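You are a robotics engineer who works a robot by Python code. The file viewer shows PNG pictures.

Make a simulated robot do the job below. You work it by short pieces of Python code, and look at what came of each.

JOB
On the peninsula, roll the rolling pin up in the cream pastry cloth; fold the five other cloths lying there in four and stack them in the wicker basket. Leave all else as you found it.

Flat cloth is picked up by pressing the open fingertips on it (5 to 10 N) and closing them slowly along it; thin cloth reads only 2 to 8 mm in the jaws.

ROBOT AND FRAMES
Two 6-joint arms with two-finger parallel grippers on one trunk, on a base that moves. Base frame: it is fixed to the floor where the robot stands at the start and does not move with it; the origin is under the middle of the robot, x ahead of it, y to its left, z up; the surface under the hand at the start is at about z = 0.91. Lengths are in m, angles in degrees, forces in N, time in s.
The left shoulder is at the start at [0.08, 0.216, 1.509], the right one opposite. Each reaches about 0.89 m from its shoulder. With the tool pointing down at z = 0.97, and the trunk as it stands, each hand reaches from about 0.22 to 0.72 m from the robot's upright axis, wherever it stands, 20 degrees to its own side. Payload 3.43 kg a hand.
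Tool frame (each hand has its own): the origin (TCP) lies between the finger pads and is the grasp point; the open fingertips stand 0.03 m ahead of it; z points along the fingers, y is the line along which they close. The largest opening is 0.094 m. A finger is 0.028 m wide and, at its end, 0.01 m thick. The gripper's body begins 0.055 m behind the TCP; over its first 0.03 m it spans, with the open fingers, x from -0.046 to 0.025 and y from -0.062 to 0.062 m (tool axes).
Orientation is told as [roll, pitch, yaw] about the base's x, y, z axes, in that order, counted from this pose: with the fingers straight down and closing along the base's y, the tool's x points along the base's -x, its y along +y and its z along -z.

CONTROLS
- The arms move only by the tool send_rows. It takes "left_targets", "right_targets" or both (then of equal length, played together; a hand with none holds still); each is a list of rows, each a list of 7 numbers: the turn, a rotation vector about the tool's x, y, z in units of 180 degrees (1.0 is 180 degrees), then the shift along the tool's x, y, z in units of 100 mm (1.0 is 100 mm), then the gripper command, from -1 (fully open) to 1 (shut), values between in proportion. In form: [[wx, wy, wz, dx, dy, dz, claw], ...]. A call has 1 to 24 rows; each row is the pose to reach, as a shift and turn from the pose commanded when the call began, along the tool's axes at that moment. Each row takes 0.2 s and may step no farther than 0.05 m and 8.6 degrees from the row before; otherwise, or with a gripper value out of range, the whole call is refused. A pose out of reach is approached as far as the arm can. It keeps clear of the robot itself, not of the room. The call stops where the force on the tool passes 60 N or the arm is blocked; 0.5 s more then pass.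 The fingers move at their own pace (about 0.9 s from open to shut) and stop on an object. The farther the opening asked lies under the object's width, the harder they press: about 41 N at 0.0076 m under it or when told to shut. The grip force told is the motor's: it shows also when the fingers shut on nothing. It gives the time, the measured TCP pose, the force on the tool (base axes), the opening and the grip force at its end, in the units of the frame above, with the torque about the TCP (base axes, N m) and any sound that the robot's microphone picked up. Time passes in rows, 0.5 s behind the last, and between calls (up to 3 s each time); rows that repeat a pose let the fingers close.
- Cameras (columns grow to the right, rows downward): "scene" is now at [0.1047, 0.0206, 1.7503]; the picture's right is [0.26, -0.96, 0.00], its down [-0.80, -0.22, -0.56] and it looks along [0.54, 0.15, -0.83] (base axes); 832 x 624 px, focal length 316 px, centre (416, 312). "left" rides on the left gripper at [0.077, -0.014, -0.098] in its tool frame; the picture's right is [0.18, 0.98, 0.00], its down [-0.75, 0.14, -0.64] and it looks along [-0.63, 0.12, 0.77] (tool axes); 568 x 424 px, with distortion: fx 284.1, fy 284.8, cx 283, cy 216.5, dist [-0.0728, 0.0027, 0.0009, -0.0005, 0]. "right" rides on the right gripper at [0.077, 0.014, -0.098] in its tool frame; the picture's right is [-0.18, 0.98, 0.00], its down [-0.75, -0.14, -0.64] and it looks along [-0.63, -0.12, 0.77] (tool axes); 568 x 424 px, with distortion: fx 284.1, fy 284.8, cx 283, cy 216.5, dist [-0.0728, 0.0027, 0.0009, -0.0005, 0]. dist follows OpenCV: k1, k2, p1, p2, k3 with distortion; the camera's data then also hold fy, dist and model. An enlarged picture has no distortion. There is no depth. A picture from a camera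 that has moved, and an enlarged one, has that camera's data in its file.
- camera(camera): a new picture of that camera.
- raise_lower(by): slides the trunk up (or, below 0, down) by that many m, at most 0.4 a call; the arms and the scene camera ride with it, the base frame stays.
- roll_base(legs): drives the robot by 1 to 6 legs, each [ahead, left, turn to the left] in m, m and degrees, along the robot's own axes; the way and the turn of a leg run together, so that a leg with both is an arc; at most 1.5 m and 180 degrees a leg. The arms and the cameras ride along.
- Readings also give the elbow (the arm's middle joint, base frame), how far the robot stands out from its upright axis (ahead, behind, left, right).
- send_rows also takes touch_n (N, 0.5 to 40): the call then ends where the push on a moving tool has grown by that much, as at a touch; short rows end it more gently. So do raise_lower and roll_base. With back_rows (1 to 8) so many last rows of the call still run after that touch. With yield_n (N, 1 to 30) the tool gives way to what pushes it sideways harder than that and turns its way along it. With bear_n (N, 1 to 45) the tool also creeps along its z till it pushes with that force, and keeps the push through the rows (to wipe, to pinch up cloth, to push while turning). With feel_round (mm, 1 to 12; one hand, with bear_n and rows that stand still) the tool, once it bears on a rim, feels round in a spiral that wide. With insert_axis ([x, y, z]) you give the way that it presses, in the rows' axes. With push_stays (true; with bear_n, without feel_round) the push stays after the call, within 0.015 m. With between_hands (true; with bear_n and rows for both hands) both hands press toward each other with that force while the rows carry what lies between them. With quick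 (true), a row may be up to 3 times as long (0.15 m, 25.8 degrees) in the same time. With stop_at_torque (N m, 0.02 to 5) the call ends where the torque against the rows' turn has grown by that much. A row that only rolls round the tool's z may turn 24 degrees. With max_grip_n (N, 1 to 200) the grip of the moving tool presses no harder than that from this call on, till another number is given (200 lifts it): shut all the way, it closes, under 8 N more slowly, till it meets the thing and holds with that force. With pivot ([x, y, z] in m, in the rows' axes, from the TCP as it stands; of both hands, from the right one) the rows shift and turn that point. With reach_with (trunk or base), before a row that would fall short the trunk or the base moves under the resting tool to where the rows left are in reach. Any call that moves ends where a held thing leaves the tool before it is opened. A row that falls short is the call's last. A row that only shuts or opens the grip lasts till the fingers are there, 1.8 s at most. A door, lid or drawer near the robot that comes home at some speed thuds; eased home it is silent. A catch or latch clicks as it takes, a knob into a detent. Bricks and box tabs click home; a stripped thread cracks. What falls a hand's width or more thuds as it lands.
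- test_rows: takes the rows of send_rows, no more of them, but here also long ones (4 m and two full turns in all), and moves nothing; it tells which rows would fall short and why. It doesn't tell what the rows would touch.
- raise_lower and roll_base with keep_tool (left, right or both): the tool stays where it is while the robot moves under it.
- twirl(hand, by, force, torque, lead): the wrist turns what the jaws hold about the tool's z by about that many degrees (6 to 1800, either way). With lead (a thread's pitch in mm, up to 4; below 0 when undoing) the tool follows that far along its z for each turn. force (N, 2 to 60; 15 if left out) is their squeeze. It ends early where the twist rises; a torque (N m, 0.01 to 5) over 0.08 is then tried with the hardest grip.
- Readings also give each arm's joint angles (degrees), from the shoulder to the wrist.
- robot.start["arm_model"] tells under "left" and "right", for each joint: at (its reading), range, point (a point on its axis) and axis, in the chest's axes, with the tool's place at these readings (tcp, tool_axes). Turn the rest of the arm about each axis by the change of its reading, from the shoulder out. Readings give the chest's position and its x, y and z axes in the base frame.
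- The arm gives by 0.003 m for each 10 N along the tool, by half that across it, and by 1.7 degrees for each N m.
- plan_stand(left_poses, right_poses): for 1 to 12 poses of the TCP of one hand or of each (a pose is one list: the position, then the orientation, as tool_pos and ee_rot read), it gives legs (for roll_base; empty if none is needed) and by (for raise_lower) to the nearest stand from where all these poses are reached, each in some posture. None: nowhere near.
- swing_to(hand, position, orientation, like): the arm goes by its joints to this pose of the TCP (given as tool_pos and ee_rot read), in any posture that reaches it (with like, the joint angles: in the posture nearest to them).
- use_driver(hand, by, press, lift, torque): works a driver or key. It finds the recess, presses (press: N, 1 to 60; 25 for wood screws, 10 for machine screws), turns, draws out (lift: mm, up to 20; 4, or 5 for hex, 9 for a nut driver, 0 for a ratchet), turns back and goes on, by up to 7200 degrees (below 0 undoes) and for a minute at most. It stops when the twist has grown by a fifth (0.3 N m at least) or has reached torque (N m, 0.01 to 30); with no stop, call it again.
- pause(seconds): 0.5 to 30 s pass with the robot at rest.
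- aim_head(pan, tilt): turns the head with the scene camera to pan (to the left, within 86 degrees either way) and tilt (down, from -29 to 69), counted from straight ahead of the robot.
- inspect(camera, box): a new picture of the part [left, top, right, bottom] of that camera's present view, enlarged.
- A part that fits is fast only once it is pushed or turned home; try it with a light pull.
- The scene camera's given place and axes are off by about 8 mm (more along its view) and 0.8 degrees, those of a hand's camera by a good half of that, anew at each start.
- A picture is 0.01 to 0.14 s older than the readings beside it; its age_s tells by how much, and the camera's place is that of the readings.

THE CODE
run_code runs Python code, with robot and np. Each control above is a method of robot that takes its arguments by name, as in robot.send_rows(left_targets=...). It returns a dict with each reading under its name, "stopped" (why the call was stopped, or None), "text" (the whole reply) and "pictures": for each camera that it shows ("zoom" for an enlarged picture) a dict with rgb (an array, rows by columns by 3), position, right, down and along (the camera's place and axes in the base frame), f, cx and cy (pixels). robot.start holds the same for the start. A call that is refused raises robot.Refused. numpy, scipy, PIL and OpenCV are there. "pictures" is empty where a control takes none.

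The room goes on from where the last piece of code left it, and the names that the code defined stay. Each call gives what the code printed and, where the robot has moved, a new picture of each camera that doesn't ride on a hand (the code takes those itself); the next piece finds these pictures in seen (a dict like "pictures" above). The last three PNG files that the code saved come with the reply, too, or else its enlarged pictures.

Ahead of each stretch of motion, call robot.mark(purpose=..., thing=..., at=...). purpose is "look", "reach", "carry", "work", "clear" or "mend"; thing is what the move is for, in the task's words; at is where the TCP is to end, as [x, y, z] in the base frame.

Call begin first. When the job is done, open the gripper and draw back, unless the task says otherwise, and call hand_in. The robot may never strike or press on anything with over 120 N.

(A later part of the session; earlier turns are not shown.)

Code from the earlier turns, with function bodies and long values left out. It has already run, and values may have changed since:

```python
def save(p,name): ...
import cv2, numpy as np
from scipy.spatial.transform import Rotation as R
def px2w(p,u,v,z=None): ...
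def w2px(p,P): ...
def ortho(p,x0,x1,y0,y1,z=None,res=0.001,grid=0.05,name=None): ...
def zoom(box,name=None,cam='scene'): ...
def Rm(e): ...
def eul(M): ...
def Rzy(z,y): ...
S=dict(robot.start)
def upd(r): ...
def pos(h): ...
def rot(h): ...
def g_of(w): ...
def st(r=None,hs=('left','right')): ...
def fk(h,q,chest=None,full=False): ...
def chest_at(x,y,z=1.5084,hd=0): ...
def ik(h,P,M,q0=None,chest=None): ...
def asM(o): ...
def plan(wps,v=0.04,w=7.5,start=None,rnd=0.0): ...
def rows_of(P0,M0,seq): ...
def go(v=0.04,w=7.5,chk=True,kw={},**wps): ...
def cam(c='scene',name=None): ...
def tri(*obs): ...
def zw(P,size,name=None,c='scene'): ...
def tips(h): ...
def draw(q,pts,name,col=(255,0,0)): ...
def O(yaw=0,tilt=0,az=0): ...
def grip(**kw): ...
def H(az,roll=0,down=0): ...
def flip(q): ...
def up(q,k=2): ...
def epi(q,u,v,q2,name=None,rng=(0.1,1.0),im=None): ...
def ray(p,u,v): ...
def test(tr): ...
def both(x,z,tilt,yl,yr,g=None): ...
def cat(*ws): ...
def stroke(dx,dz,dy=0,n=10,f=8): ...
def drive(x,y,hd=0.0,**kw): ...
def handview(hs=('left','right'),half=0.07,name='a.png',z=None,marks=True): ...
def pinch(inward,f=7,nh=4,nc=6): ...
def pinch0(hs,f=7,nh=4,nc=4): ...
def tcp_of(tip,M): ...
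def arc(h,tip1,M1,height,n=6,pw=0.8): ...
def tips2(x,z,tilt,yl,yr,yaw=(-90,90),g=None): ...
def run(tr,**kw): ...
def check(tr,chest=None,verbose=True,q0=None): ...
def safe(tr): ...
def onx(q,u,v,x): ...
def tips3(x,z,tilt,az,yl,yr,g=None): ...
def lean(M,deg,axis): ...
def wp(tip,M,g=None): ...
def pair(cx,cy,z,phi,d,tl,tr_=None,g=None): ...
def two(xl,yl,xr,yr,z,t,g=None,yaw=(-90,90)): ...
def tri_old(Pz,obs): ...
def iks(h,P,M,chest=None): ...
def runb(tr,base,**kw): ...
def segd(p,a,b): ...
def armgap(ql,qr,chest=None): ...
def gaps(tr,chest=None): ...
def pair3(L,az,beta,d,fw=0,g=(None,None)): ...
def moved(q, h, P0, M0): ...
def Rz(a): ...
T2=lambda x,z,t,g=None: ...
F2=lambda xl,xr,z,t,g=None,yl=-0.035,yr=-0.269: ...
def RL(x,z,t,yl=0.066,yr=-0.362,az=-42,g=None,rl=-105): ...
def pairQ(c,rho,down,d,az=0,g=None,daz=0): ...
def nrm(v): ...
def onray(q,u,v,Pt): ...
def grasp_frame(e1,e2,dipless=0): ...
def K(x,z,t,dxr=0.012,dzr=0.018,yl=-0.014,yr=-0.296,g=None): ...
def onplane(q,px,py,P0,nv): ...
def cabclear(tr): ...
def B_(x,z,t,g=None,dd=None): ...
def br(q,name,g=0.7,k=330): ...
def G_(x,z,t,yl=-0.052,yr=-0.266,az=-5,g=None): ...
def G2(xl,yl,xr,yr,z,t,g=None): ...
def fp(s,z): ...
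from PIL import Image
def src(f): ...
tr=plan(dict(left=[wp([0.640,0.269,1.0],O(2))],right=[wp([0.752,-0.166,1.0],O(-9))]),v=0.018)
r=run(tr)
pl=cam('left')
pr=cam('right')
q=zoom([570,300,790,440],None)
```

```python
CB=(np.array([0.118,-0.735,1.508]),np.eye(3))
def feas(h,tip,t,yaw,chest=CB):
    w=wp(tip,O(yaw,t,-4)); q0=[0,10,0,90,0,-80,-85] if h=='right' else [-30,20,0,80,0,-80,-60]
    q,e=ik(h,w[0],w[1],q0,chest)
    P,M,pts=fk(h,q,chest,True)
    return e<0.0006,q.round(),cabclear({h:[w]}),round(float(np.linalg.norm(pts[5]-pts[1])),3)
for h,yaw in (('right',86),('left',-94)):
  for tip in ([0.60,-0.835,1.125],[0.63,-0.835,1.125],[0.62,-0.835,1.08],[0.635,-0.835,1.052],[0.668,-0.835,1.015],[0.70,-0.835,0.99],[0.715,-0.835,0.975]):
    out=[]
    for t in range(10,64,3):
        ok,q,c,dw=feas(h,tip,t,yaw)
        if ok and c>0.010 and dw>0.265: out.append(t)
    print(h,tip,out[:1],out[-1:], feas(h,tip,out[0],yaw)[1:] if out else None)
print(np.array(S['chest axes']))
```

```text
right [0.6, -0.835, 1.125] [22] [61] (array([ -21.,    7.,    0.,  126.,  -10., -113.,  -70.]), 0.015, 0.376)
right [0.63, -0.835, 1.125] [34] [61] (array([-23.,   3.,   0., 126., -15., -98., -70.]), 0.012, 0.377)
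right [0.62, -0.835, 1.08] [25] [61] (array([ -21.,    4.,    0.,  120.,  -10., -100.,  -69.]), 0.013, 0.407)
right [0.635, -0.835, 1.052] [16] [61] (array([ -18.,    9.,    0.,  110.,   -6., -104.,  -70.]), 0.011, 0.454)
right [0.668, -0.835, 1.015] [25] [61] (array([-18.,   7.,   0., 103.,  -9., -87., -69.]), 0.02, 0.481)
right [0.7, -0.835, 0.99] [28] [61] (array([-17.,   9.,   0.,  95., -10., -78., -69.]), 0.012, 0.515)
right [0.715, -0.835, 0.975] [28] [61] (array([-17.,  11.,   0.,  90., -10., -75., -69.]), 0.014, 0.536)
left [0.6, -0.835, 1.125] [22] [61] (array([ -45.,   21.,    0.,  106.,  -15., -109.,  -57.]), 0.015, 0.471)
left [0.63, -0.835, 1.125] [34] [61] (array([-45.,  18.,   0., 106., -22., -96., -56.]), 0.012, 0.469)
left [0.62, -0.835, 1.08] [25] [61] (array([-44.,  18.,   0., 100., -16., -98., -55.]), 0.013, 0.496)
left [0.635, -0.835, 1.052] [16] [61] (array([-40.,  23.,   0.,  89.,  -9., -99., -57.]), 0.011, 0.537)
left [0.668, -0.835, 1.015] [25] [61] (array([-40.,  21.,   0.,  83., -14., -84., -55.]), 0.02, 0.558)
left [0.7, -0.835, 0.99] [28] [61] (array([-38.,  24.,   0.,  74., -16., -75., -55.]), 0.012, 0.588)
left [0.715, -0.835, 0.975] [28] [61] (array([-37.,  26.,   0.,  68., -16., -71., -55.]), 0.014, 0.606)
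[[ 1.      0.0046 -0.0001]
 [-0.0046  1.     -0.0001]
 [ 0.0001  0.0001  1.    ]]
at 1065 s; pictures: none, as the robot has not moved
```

```python
W=cat(dict(left=wp([0.64,0.26,1.03],O(-8,5),None),right=wp([0.735,-0.175,1.035],O(0,8),None)),
      dict(left=wp([0.64,0.14,1.07],O(-94,20,-4),None),right=wp([0.647,-0.253,1.13],O(86,28,-4),None)))
tr=plan(W,v=0.03,w=7)
print(len(tr['left']),safe(tr),min(gaps(tr)))
robot.mark(purpose='carry',thing='dark green cloth and yellow checked cloth',at=[0.633,-0.253,1.156])
r=run(tr); st(r)
pl=cam('left'); pr=cam('right')
br(pl,'hl.png',0.8,280); br(pr,'hr.png',0.7,300)
q=zoom([250,290,530,470],None); br(q,'z1.png',0.7,300)
```

```text
15 True 0.375
l [0.6295 0.14   1.0978] [ 20.1   0.1 -94.2] F [2.4, 0.5, -1.2] gap 0.0068 gf 11.7 q [14.8, -1.0, 0.0, 124.5, 6.6, -104.4, -106.6]
r [ 0.6323 -0.2514  1.157 ] [-28.1   0.2  85.8] F [0.4, 1.1, -1.3] gap 0.0072 gf 8.7 q [-23.8, 2.0, 0.0, 131.2, -13.8, -107.6, -68.9]
t 1068.7 base [0.1728, -0.152, 0.3] chest [0.1751, -0.1534, 1.5084]
  > left joints allow a turn about the tool's z of: [60.0, -270.0]
  > right joints allow a turn about the tool's z of: [240.0, -100.0]
  > stops so far: 1
at 1071 s; pictures: scene, hl.png, hr.png, z1.png
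```

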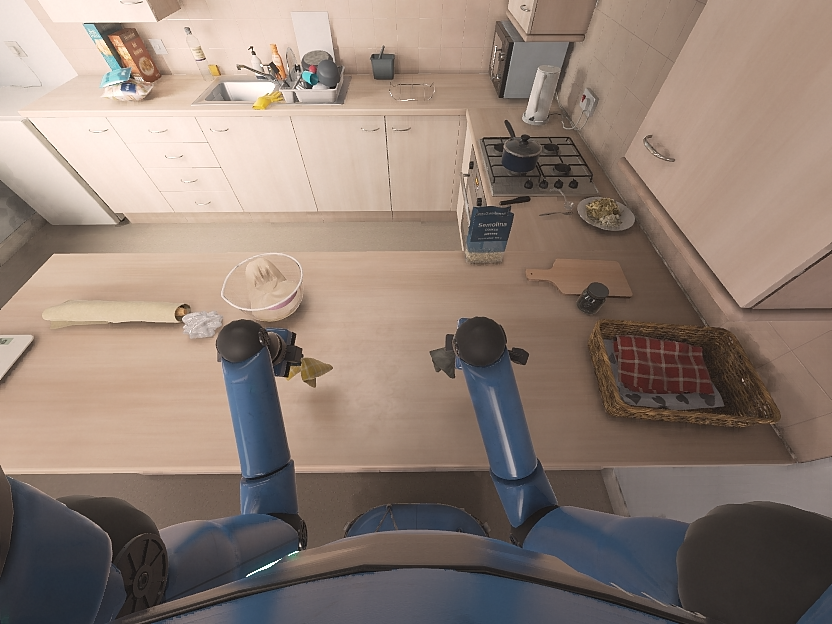

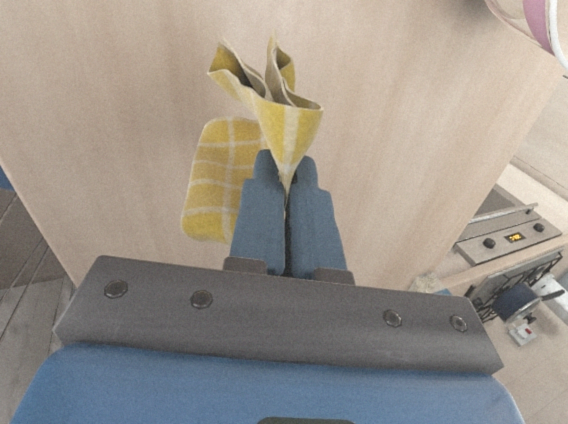

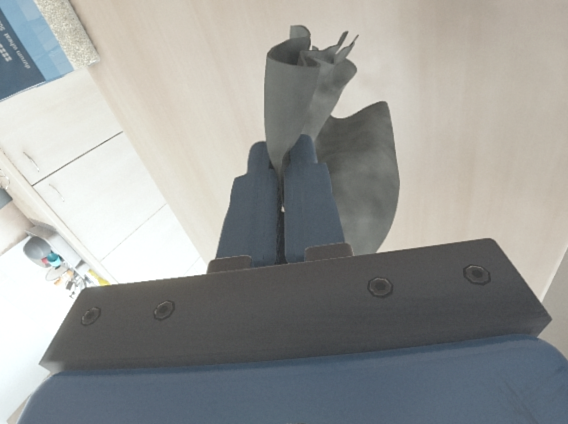

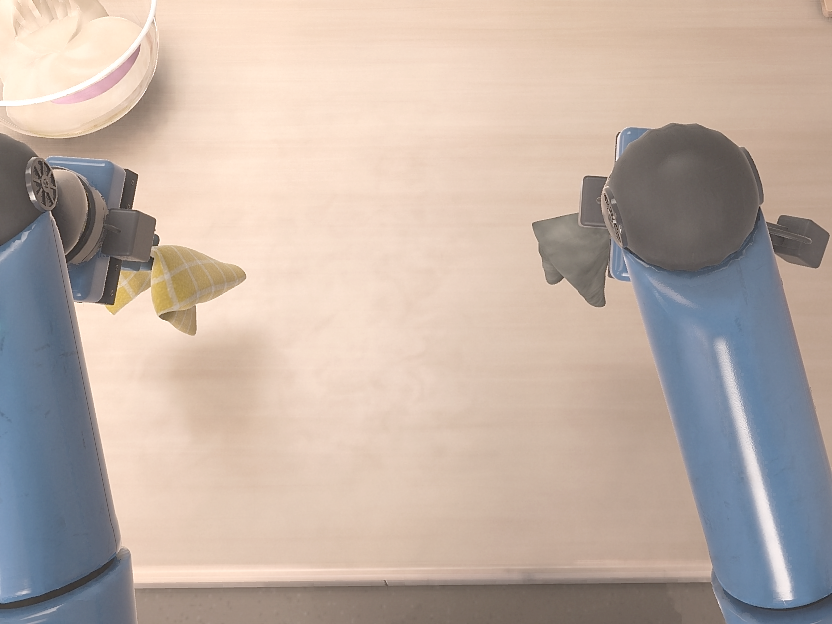

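```python
q1=zoom([270,340,350,400],None); br(q1,'z1.png',0.7,300)
q2=zoom([410,330,490,390],None); br(q2,'z2.png',0.6,330)
a1=zoom([130,10,430,260],None,'left'); a2=zoom([200,10,500,260],None,'right')
im=np.hstack([a1['rgb'],a2['rgb']]).astype(float); Image.fromarray(np.clip((im/255)**0.7*300,0,255).astype('uint8')).save('z3.png')
```

```text
at 1071 s; pictures: z1.png, z2.png, z3.png
```

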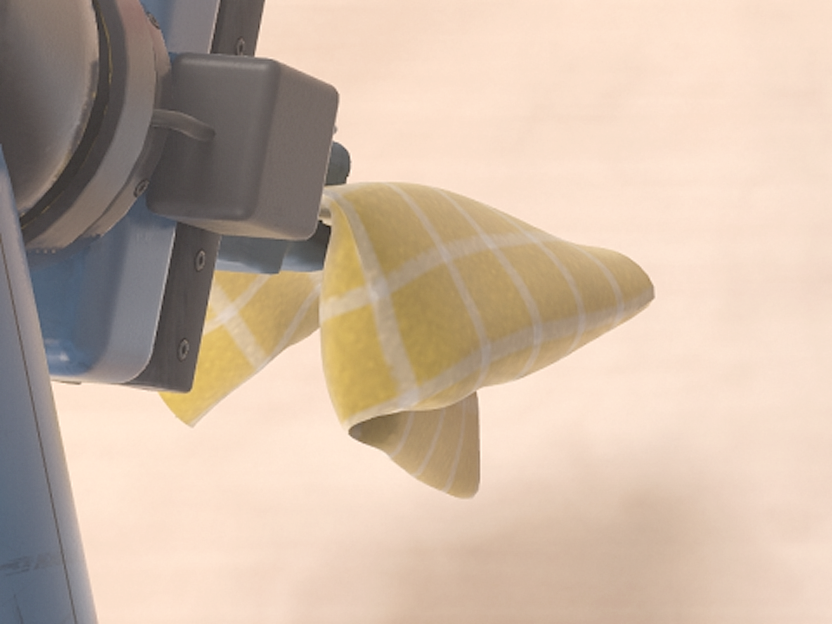

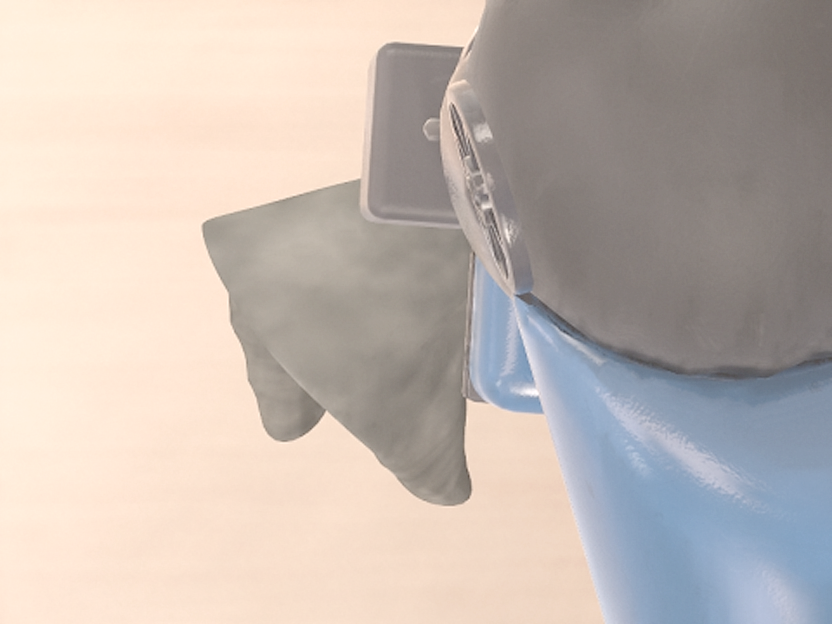

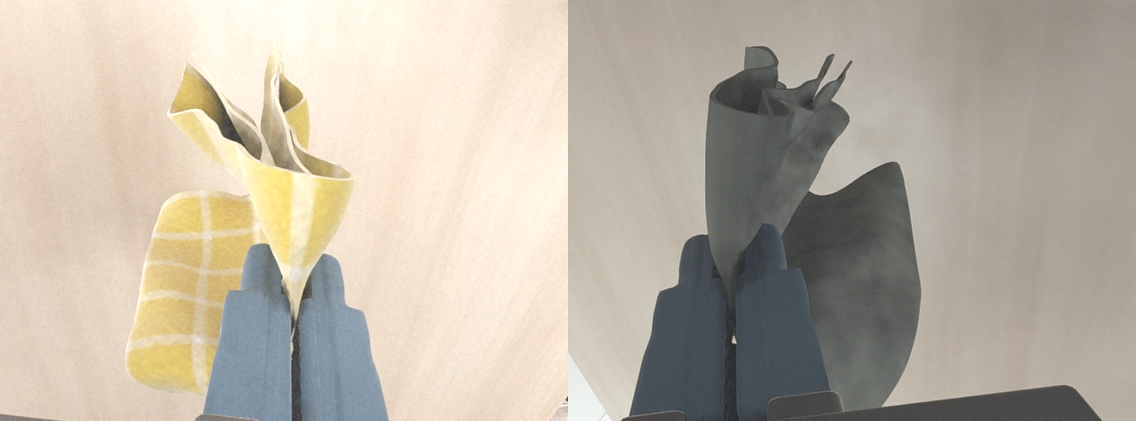

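```python
def OR(yaw,t,roll,az=-4):
    """closing line yawed, rolled about the closing line (roll>0: +y side goes down), then tilted forward"""
    a=np.array([np.cos(np.radians(az)),np.sin(np.radians(az)),0])
    ax=np.array([np.sin(np.radians(az)),-np.cos(np.radians(az)),0])
    return R.from_rotvec(ax*np.radians(t)).as_matrix()@R.from_rotvec(-a*np.radians(roll)).as_matrix()@O(yaw)
print(OR(86,20,22)[:,2], OR(-94,12,-22)[:,2])
for tl,tr_ in ((10,22),(12,24),(14,26),(16,28)):
    tr=plan(dict(left=[wp([0.645,0.15,1.06],OR(-94,tl,-22))],right=[wp([0.655,-0.255,1.145],OR(86,tr_,22))]),v=0.03,w=6)
    print(tl,tr_,len(tr['left']),check(tr),min(gaps(tr)))
```

```text
[ 0.2902 -0.3958 -0.8713] [ 0.2184  0.3602 -0.9069]
check left 5 rows err 0.0000 jump 6 elbow z 1.15 end q [   0.    3.    0.  117.  -22. -107. -101.] 
check right 5 rows err 0.0216 jump 5 elbow z 1.15 end q [ -33.   10.    0.  119.  -37. -115.  -70.] (4, array([ -33.,   10.,    0.,  119.,  -37., -115.,  -70.]))
10 22 5 False 0.241
check left 4 rows err 0.0000 jump 7 elbow z 1.15 end q [   0.    1.    0.  118.  -22. -105. -101.] 
check right 4 rows err 0.0163 jump 6 elbow z 1.15 end q [ -33.   10.    0.  119.  -37. -115.  -69.] (3, array([ -33.,   10.,    0.,  119.,  -37., -115.,  -69.]))
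12 24 4 False 0.24
check left 4 rows err 0.0000 jump 7 elbow z 1.15 end q [   0.    0.    0.  119.  -21. -103. -100.] 
check right 4 rows err 0.0109 jump 6 elbow z 1.15 end q [ -34.   10.    0.  120.  -38. -115.  -69.] (3, array([ -34.,   10.,    0.,  120.,  -38., -115.,  -69.]))
14 26 4 False 0.239
check left 4 rows err 0.0000 jump 7 elbow z 1.15 end q [   0.   -1.    0.  120.  -21. -101.  -99.] 
check right 4 rows err 0.0056 jump 7 elbow z 1.15 end q [ -34.   10.    0.  120.  -39. -115.  -68.] (3, array([ -34.,   10.,    0.,  120.,  -39., -115.,  -68.]))
16 28 4 False 0.238
at 1071 s; pictures: none, as the robot has not moved
```

```python
tr=plan(dict(left=[wp([0.645,0.15,1.06],OR(-94,8,-22))],right=[wp([0.655,-0.255,1.142],OR(86,33,22))]),v=0.03,w=6)
ok=safe(tr); print(ok,cabclear({'right':[wp([0.598,-0.837,1.142],OR(86,33,22))]}))
if ok:
    robot.mark(purpose='carry',thing='dark green cloth and yellow checked cloth',at=[0.64,-0.245,1.165])
    r=run(tr); st(r)
    pl=cam('left'); pr=cam('right')
    br(pl,'hl.png',0.8,280); br(pr,'hr.png',0.7,300)
    q=zoom([250,290,530,470],None); br(q,'z1.png',0.7,300)
```

```text
True 0.033
l [0.6416 0.139  1.0873] [  8.2  21.9 -90.9] F [-0.2, -1.5, -0.9] gap 0.0068 gf 11.9 q [-0.1, 4.1, 0.0, 115.8, -22.8, -109.2, -102.2]
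r [ 0.6416 -0.2427  1.165 ] [-35.   18.2  73.3] F [0.6, -1.5, -1.8] gap 0.0072 gf 9.1 q [-35.9, 7.7, 0.0, 121.2, -41.4, -112.2, -64.9]
t 1072.1 base [0.1729, -0.152, 0.3] chest [0.176, -0.1531, 1.5084]
  > left joints allow a turn about the tool's z of: [70.0, -270.0]
  > right joints allow a turn about the tool's z of: [230.0, -100.0]
  > stops so far: 1
at 1074 s; pictures: scene, hl.png, hr.png, z1.png
```

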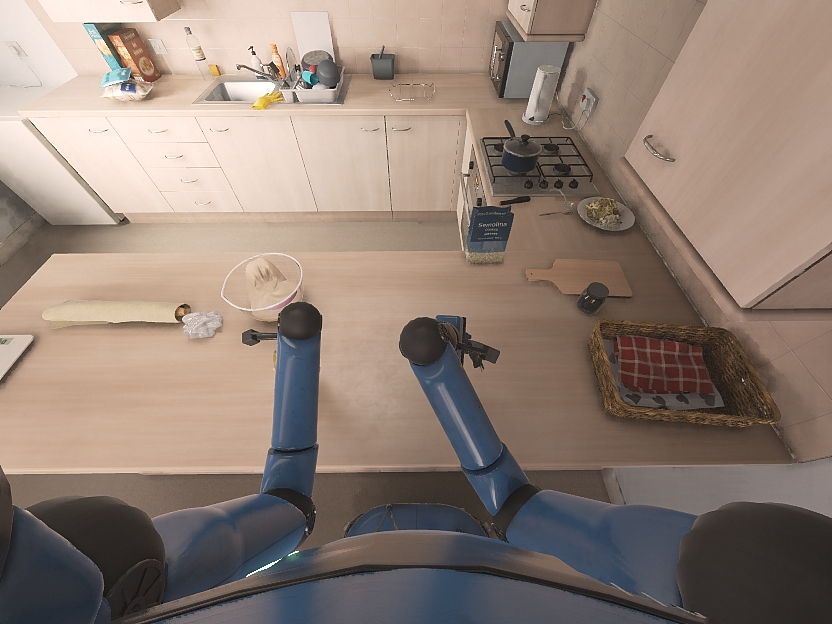

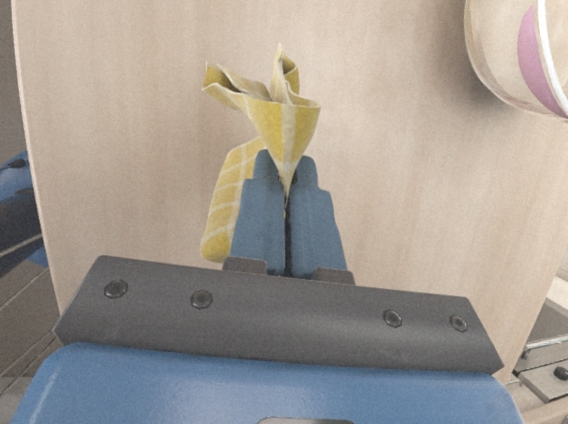

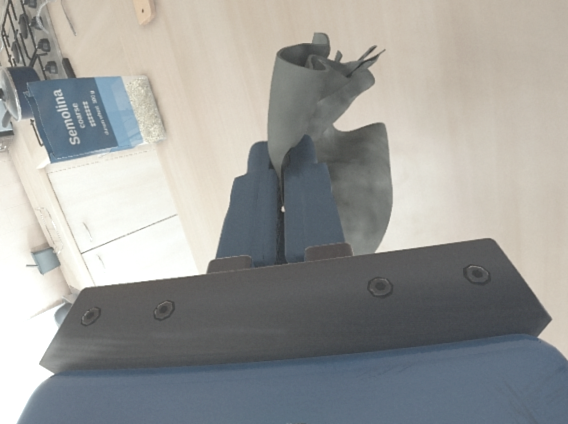

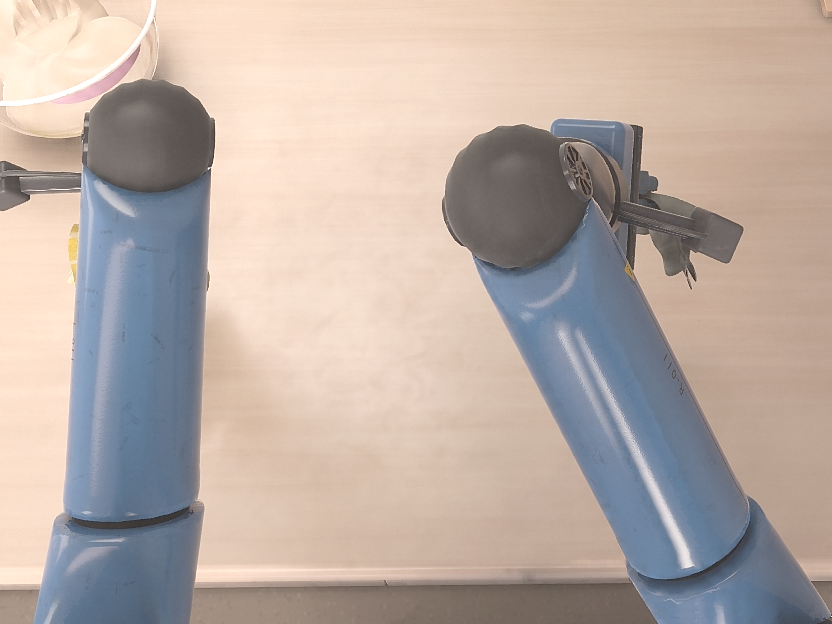

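```python
robot.mark(purpose='carry',thing='dark green cloth and yellow checked cloth',at=[0.585,-0.825,1.165])
r=drive(0.118,-0.735); st(r)
pr=cam('right'); br(pr,'hr.png',0.7,300)
pl=cam('left'); br(pl,'hl.png',0.8,280)
q=zoom([330,290,590,470],None); br(q,'z1.png',0.7,300)
```

```text
l [ 0.5848 -0.4169  1.088 ] [  8.4  21.9 -90.5] F [0.9, -0.8, -0.4] gap 0.0068 gf 12.7 q [0.0, 3.9, 0.0, 116.0, -22.7, -109.1, -102.3]
r [ 0.5882 -0.7988  1.1649] [-34.8  18.2  74. ] F [-0.6, 0.1, 0.7] gap 0.0072 gf 9.1 q [-35.8, 7.7, 0.0, 121.2, -41.2, -112.2, -65.0]
t 1078.3 base [0.1224, -0.713, 0.6] chest [0.1218, -0.7135, 1.5084]
  > stops so far: 1
at 1080 s; pictures: scene, hr.png, hl.png, z1.png
```

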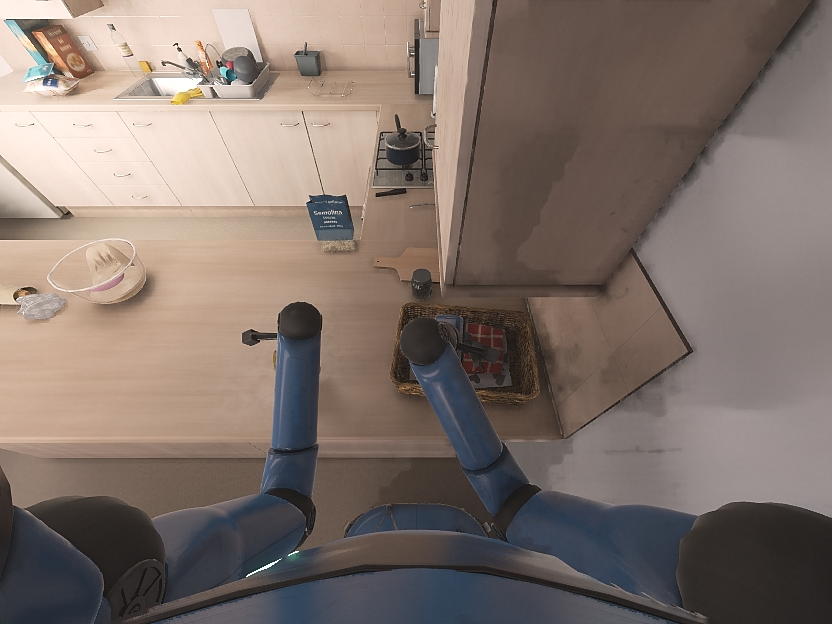

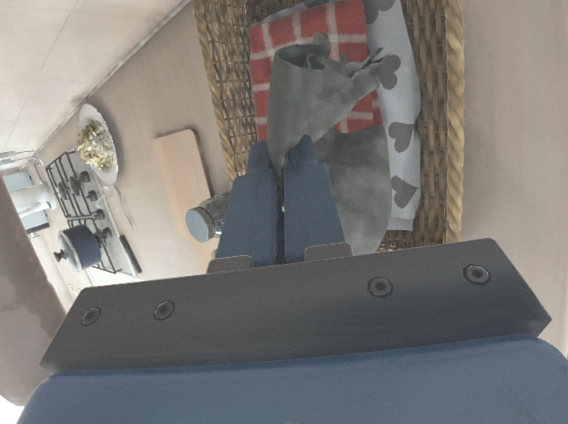

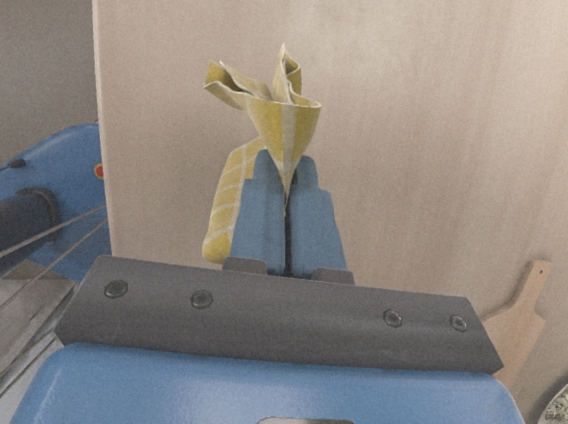

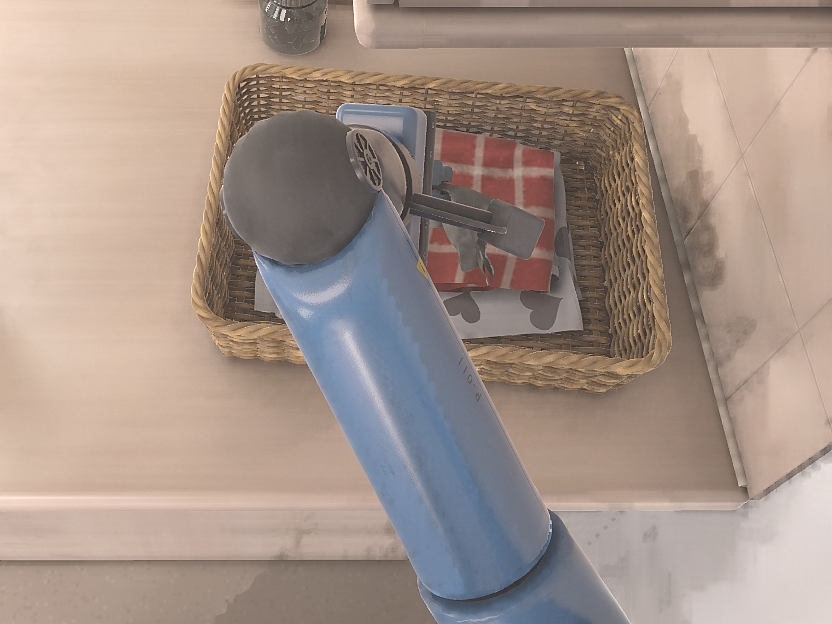

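```python
print('far right corner',tri((q,554,152),(pr,250,25)))
for px,py in ((549,291),(554,152),(440,130),(440,287)): print(onplane(q,px,py,np.array([0,0,0.95]),np.array([0,0,1.])).round(3))
def RW(x,y,z,t,roll=0,g=None): return dict(right=wp([x,y,z],OR(86,t,roll),g))
W=cat(RW(0.615,-0.84,1.10,31,14),RW(0.63,-0.85,1.055,28,6))
tr=plan(W,v=0.02,w=5)
ok=safe(tr); print(ok,cabclear(tr),len(tr['right']))
if ok and cabclear(tr)>0.01:
    robot.mark(purpose='carry',thing='dark green cloth',at=[0.70,-0.85,1.0])
    r=run(tr); st(r)
    pr=cam('right'); br(pr,'hr.png',0.7,300)
    q=zoom([370,285,560,420],None); br(q,'z1.png',0.7,300)
```

```text
far right corner (array([ 0.7275, -0.9539,  0.9873]), [0.0009, 0.0009])
[ 0.61 -0.94  0.95]
[ 0.752 -0.965  0.95 ]
[ 0.776 -0.86   0.95 ]
[ 0.613 -0.847  0.95 ]
True 0.017 6
l [ 0.5849 -0.4157  1.0876] [  8.4  21.8 -90.5] F [-0.1, -1.4, 0.8] gap 0.0068 gf 11.5 q [0.0, 3.9, 0.0, 116.0, -22.7, -109.1, -102.3]
r [ 0.6166 -0.8447  1.0814] [-28.1   5.3  83.3] F [0.5, 1.0, -1.6] gap 0.0072 gf 8.8 q [-18.3, 0.2, 0.0, 117.6, -16.2, -93.7, -70.1]
t 1081.7 base [0.1224, -0.7128, 0.7] chest [0.122, -0.712, 1.5084]
  > right joints allow a turn about the tool's z of: [240.0, -100.0]
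  > stops so far: 1
at 1083 s; pictures: scene, hr.png, z1.png
```

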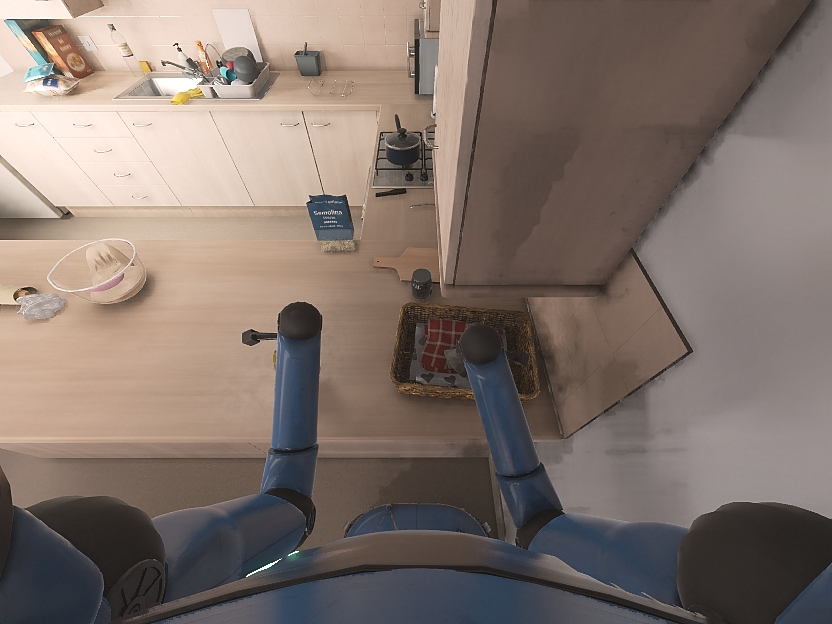

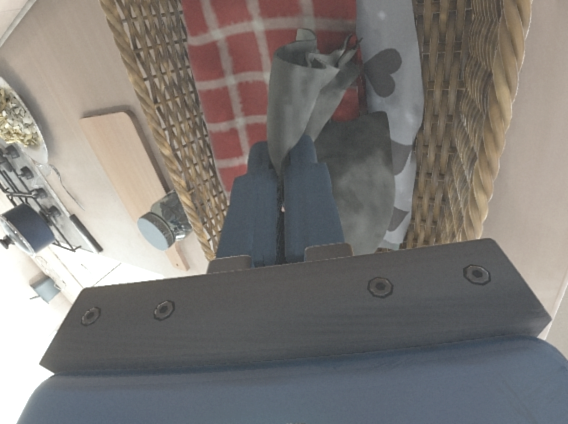

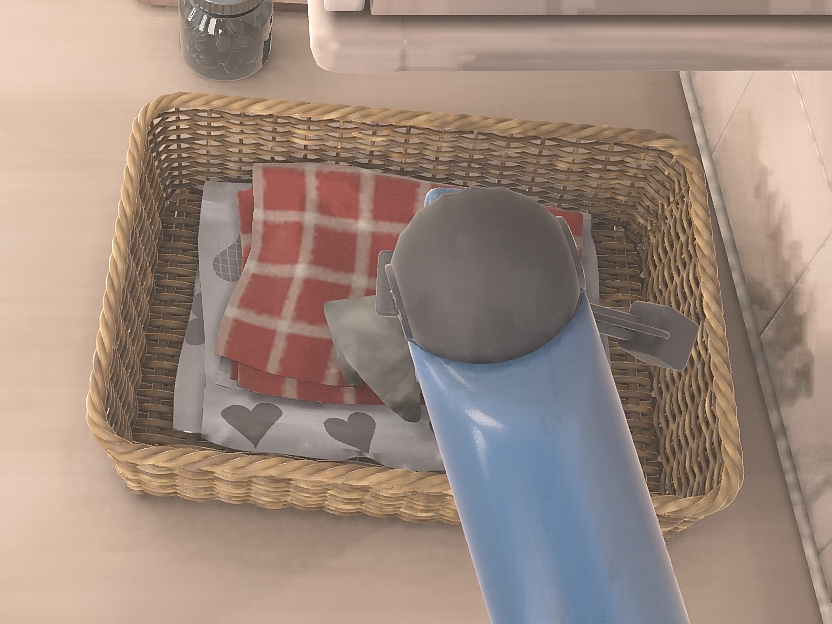

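```python
print(tri((q,352,385),(pr,385,112)), tri((q,410,420),(pr,385,112)), tri((q,325,301),(pr,385,112)))
for px,py in ((305,30),(348,37),(358,40),(385,112)): print([onplane(pr,px,py,np.array([0,0,z]),np.array([0,0,1.])).round(3) for z in (0.95,0.97)])
for px,py in ((325,301),(352,385),(410,420),(218,353),(253,166)): print([onplane(q,px,py,np.array([0,0,z]),np.array([0,0,1.])).round(3) for z in (0.95,0.97)])
a2=zoom([220,0,440,165],None,'right'); br(a2,'z3.png',0.6,330)
q2=zoom([435,335,485,373],None); br(q2,'z2.png',0.6,330)
```

```text
(array([ 0.6357, -0.8169,  0.8817]), [0.0192, 0.0192]) (array([ 0.6095, -0.8395,  0.9229]), [0.0003, 0.0003]) (array([ 0.64  , -0.8132,  0.9486]), [0.0469, 0.0469])
[array([ 0.654, -0.912,  0.95 ]), array([ 0.645, -0.912,  0.97 ])]
[array([ 0.623, -0.901,  0.95 ]), array([ 0.617, -0.902,  0.97 ])]
[array([ 0.617, -0.898,  0.95 ]), array([ 0.611, -0.899,  0.97 ])]
[array([ 0.603, -0.847,  0.95 ]), array([ 0.598, -0.853,  0.97 ])]
[array([ 0.681, -0.785,  0.95 ]), array([ 0.67 , -0.783,  0.97 ])]
[array([ 0.621, -0.8  ,  0.95 ]), array([ 0.611, -0.798,  0.97 ])]
[array([ 0.598, -0.835,  0.95 ]), array([ 0.588, -0.832,  0.97 ])]
[array([ 0.642, -0.715,  0.95 ]), array([ 0.632, -0.715,  0.97 ])]
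[array([ 0.789, -0.739,  0.95 ]), array([ 0.775, -0.738,  0.97 ])]
at 1083 s; pictures: z3.png, z2.png
```

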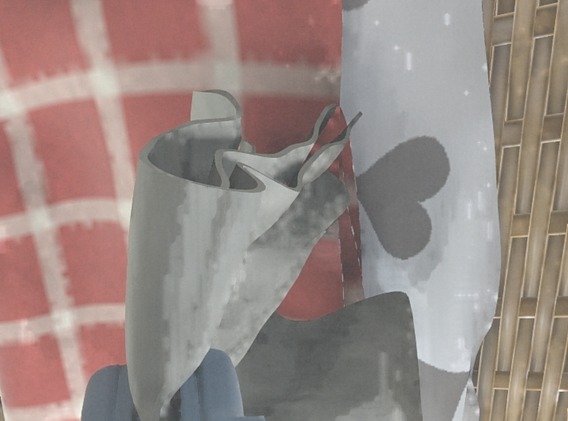

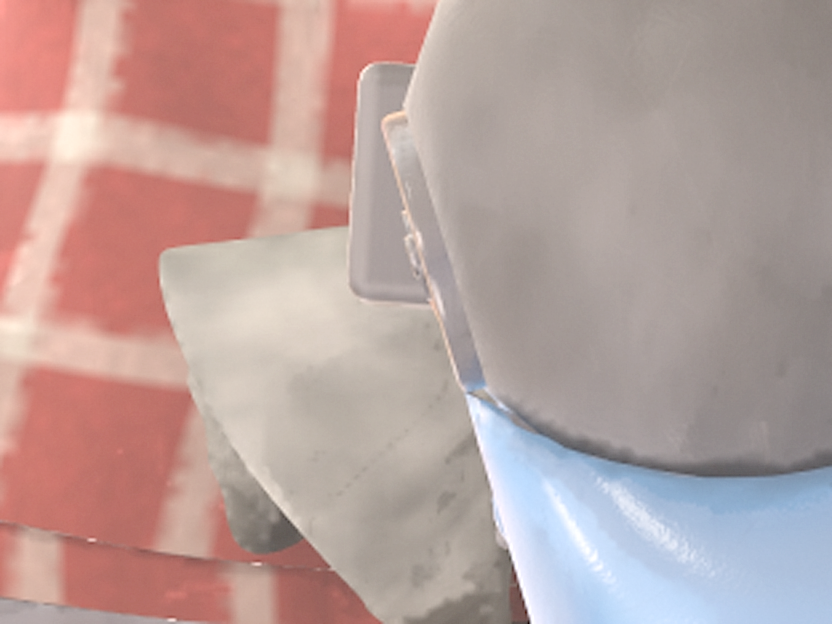

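```python
W=cat(RW(0.642,-0.85,1.036,27,3),RW(0.675,-0.852,1.004,28,0),RW(0.70,-0.853,0.986,29,0),RW(0.718,-0.854,0.974,29,0))
tr=plan(W,v=0.014,w=5)
ok=safe(tr); print(ok,cabclear(tr),len(tr['right']))
if ok and cabclear(tr)>0.01:
    r=run(tr); st(r)
    pr=cam('right'); br(pr,'hr.png',0.7,300)
    q=zoom([370,285,560,420],None); br(q,'z1.png',0.7,300)
    a2=zoom([200,0,500,250],None,'right'); br(a2,'z3.png',0.6,330)
```

```text
True 0.017 11
l [ 0.5849 -0.4158  1.0876] [  8.3  21.8 -90.5] F [-0.2, -1.2, 0.7] gap 0.0068 gf 12.1 q [0.0, 3.9, 0.0, 116.0, -22.7, -109.1, -102.3]
r [ 0.7031 -0.8534  1.    ] [-29.1  -0.1  85.9] F [0.2, 0.0, -1.2] gap 0.0072 gf 9.5 q [-10.6, 8.2, 0.0, 92.9, -7.7, -72.9, -74.1]
t 1085.5 base [0.1224, -0.7128, 0.7] chest [0.122, -0.712, 1.5084]
  > right joints allow a turn about the tool's z of: [240.0, -90.0]
  > stops so far: 1
at 1086 s; pictures: scene, hr.png, z1.png, z3.png
```

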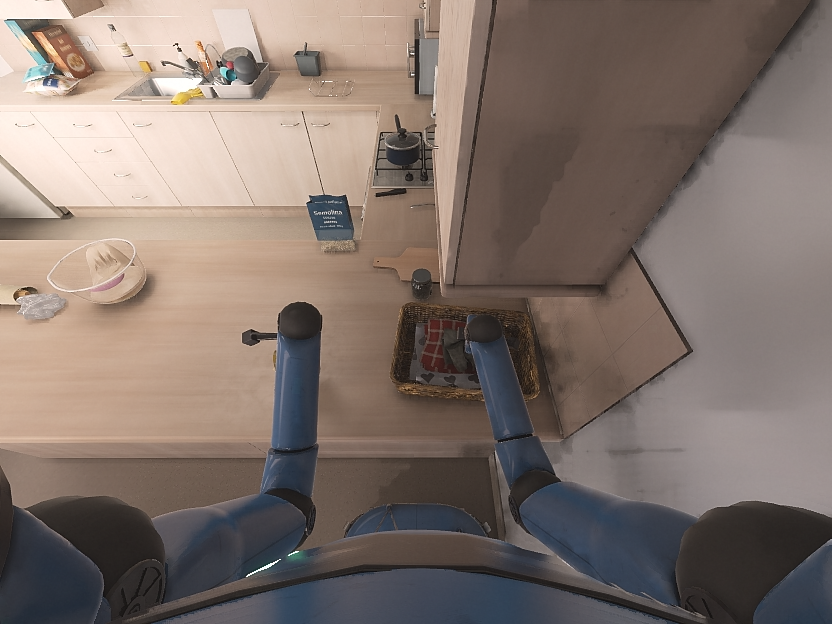

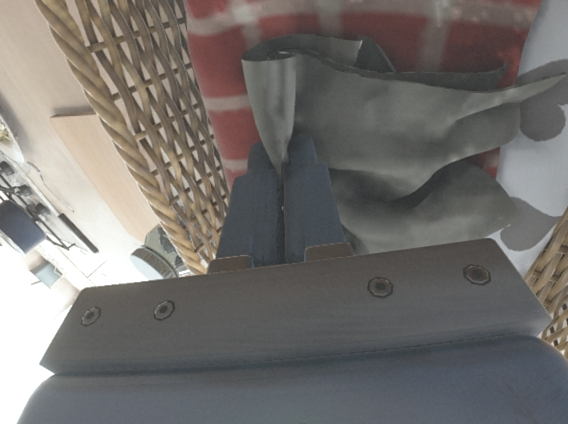

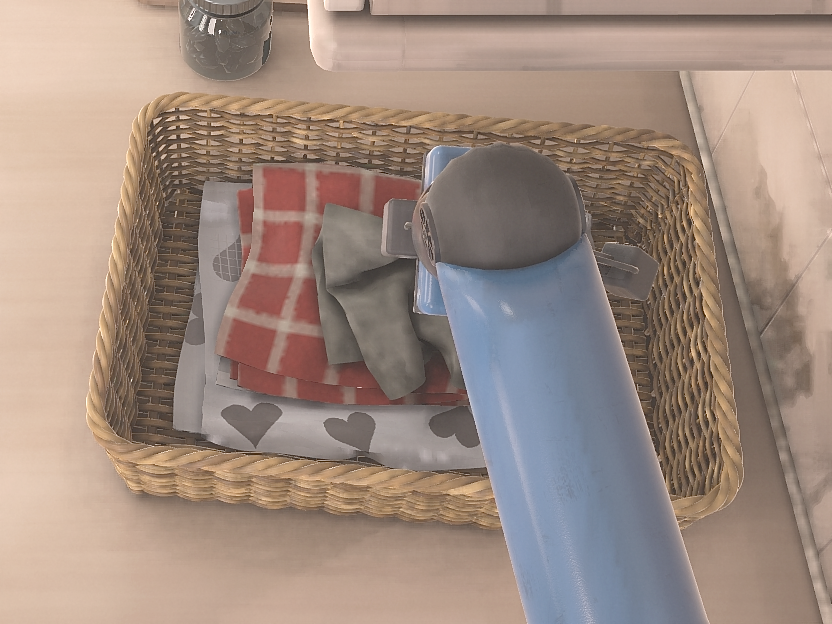

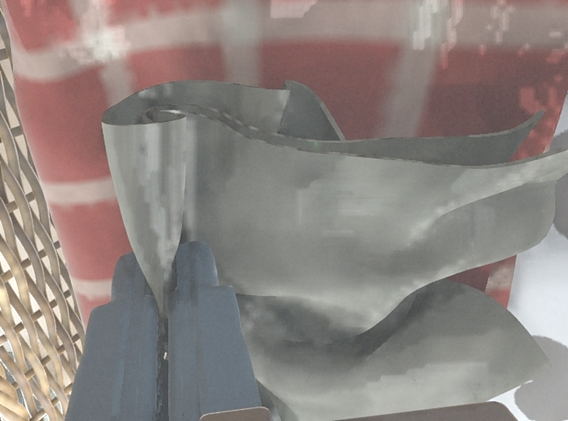

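```python
q2=zoom([432,322,492,380],None); br(q2,'z2.png',0.6,330)
i1=ortho(q2,0.57,0.79,-0.95,-0.74,z=0.96,res=0.0003,grid=0.02)
i2=ortho(pr,0.57,0.79,-0.95,-0.74,z=0.96,res=0.0003,grid=0.02)
im=np.hstack([i1,i2]).astype(float); Image.fromarray(np.clip((im/255)**0.65*320,0,255).astype('uint8')).save('o.png')
a2=zoom([300,10,420,100],None,'right'); br(a2,'z3.png',0.55,350)
```

```text
at 1086 s; pictures: z2.png, o.png, z3.png
```

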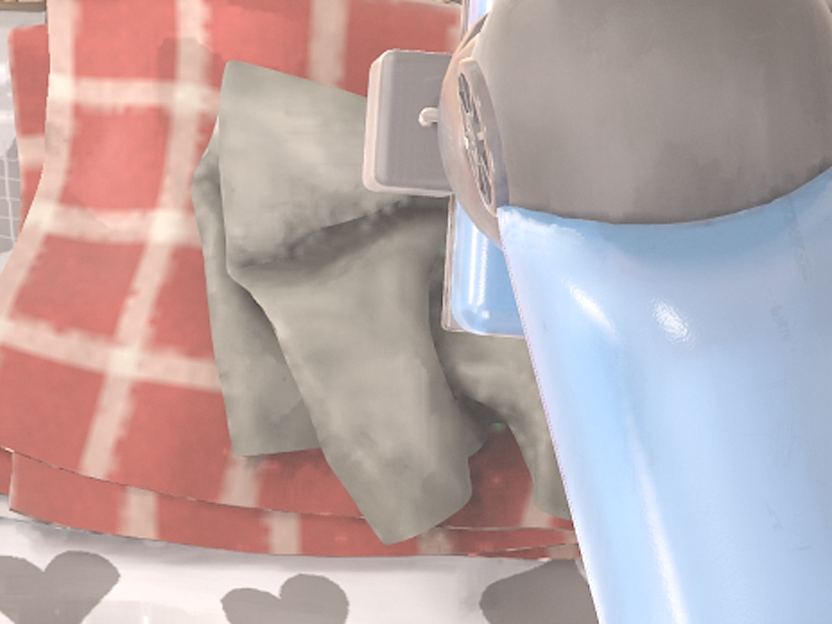

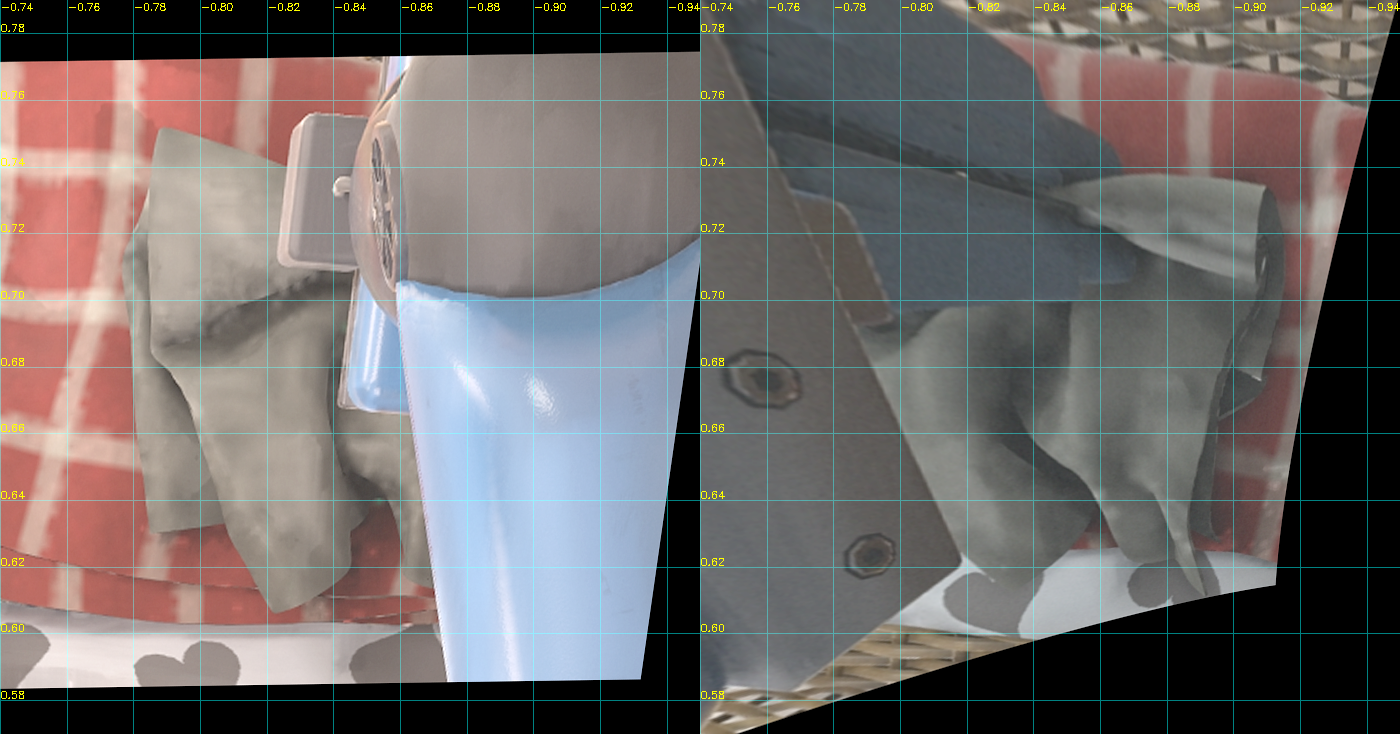

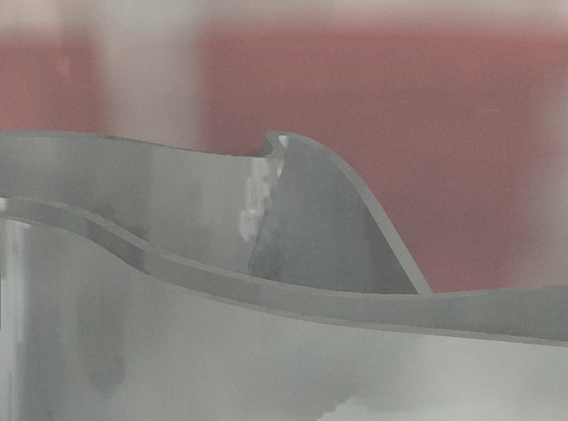

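```python
for px,py in ((150,455),(300,470),(400,481),(470,487),(680,510)): print(onplane(q,px,py,np.array([0,0,1.008]),np.array([0,0,1.])).round(3))
W=cat(RW(0.685,-0.853,1.015,29),RW(0.64,-0.85,1.075,30),RW(0.575,-0.848,1.115,26),RW(0.50,-0.845,1.105,24),RW(0.485,-0.845,1.06,22))
tr=plan(W,v=0.03,w=5)
print(safe(tr),cabclear(tr),len(tr['right'])); check(tr)
```

```text
[ 0.548 -0.676  1.008]
[ 0.54  -0.762  1.008]
[ 0.534 -0.818  1.008]
[ 0.531 -0.857  1.008]
[ 0.52  -0.972  1.008]
True 0.013 13
check right 13 rows err 0.0000 jump 6 elbow z 1.14 end q [ -24.  -19.    0.  138.  -10. -100.  -65.]
at 1086 s; pictures: scene
```

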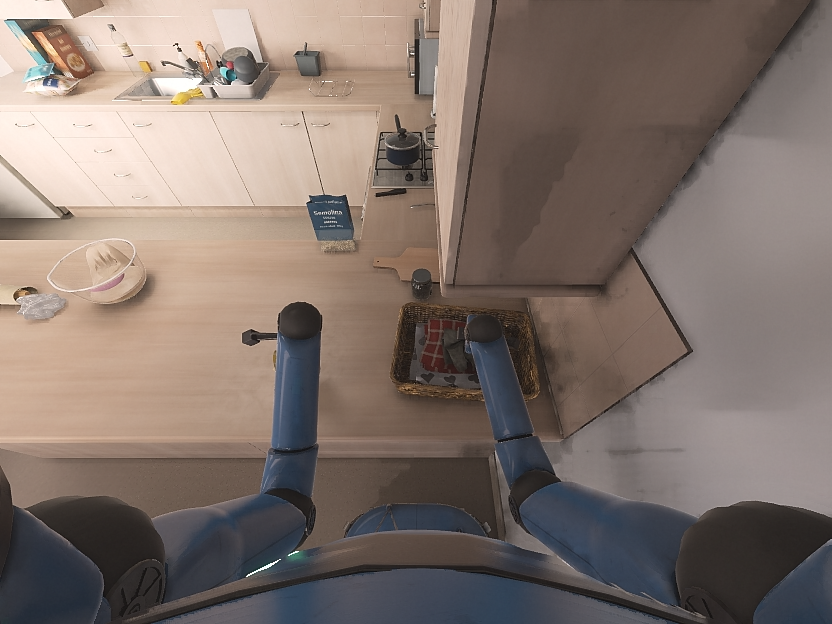

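```python
W=cat(RW(0.685,-0.853,1.015,29),RW(0.64,-0.85,1.075,30),RW(0.575,-0.848,1.12,26),RW(0.505,-0.845,1.115,22),RW(0.48,-0.845,1.07,18),RW(0.495,-0.845,1.045,16),RW(0.535,-0.846,1.036,16),RW(0.575,-0.848,1.032,18))
tr=plan(W,v=[0.03,0.035,0.035,0.035,0.025,0.02,0.015,0.015],w=5)
ok=safe(tr); print(ok,cabclear(tr),len(tr['right']))
if ok and cabclear(tr)>0.01:
    robot.mark(purpose='mend',thing='dark green cloth',at=[0.566,-0.848,1.06])
    r=run(tr); st(r)
    pr=cam('right'); br(pr,'hr.png',0.7,300)
    q=zoom([370,305,560,440],None); br(q,'z1.png',0.7,300)
    a2=zoom([200,0,560,270],None,'right'); br(a2,'z3.png',0.6,330)
```

```text
True 0.013 20
l [ 0.5849 -0.4158  1.0876] [  8.3  21.8 -90.5] F [0.9, -0.8, 1.4] gap 0.0068 gf 11.9 q [0.0, 3.9, 0.0, 116.0, -22.7, -109.1, -102.3]
r [ 0.5654 -0.8471  1.0609] [-18.   -0.1  85.9] F [0.6, 1.2, -2.2] gap 0.0072 gf 9.0 q [-15.0, -4.3, 0.0, 121.5, -6.1, -100.1, -72.1]
t 1090.7 base [0.1224, -0.7128, 0.7] chest [0.1221, -0.712, 1.5084]
  > right joints allow a turn about the tool's z of: [240.0, -100.0]
  > stops so far: 1
at 1091 s; pictures: scene, hr.png, z1.png, z3.png
```

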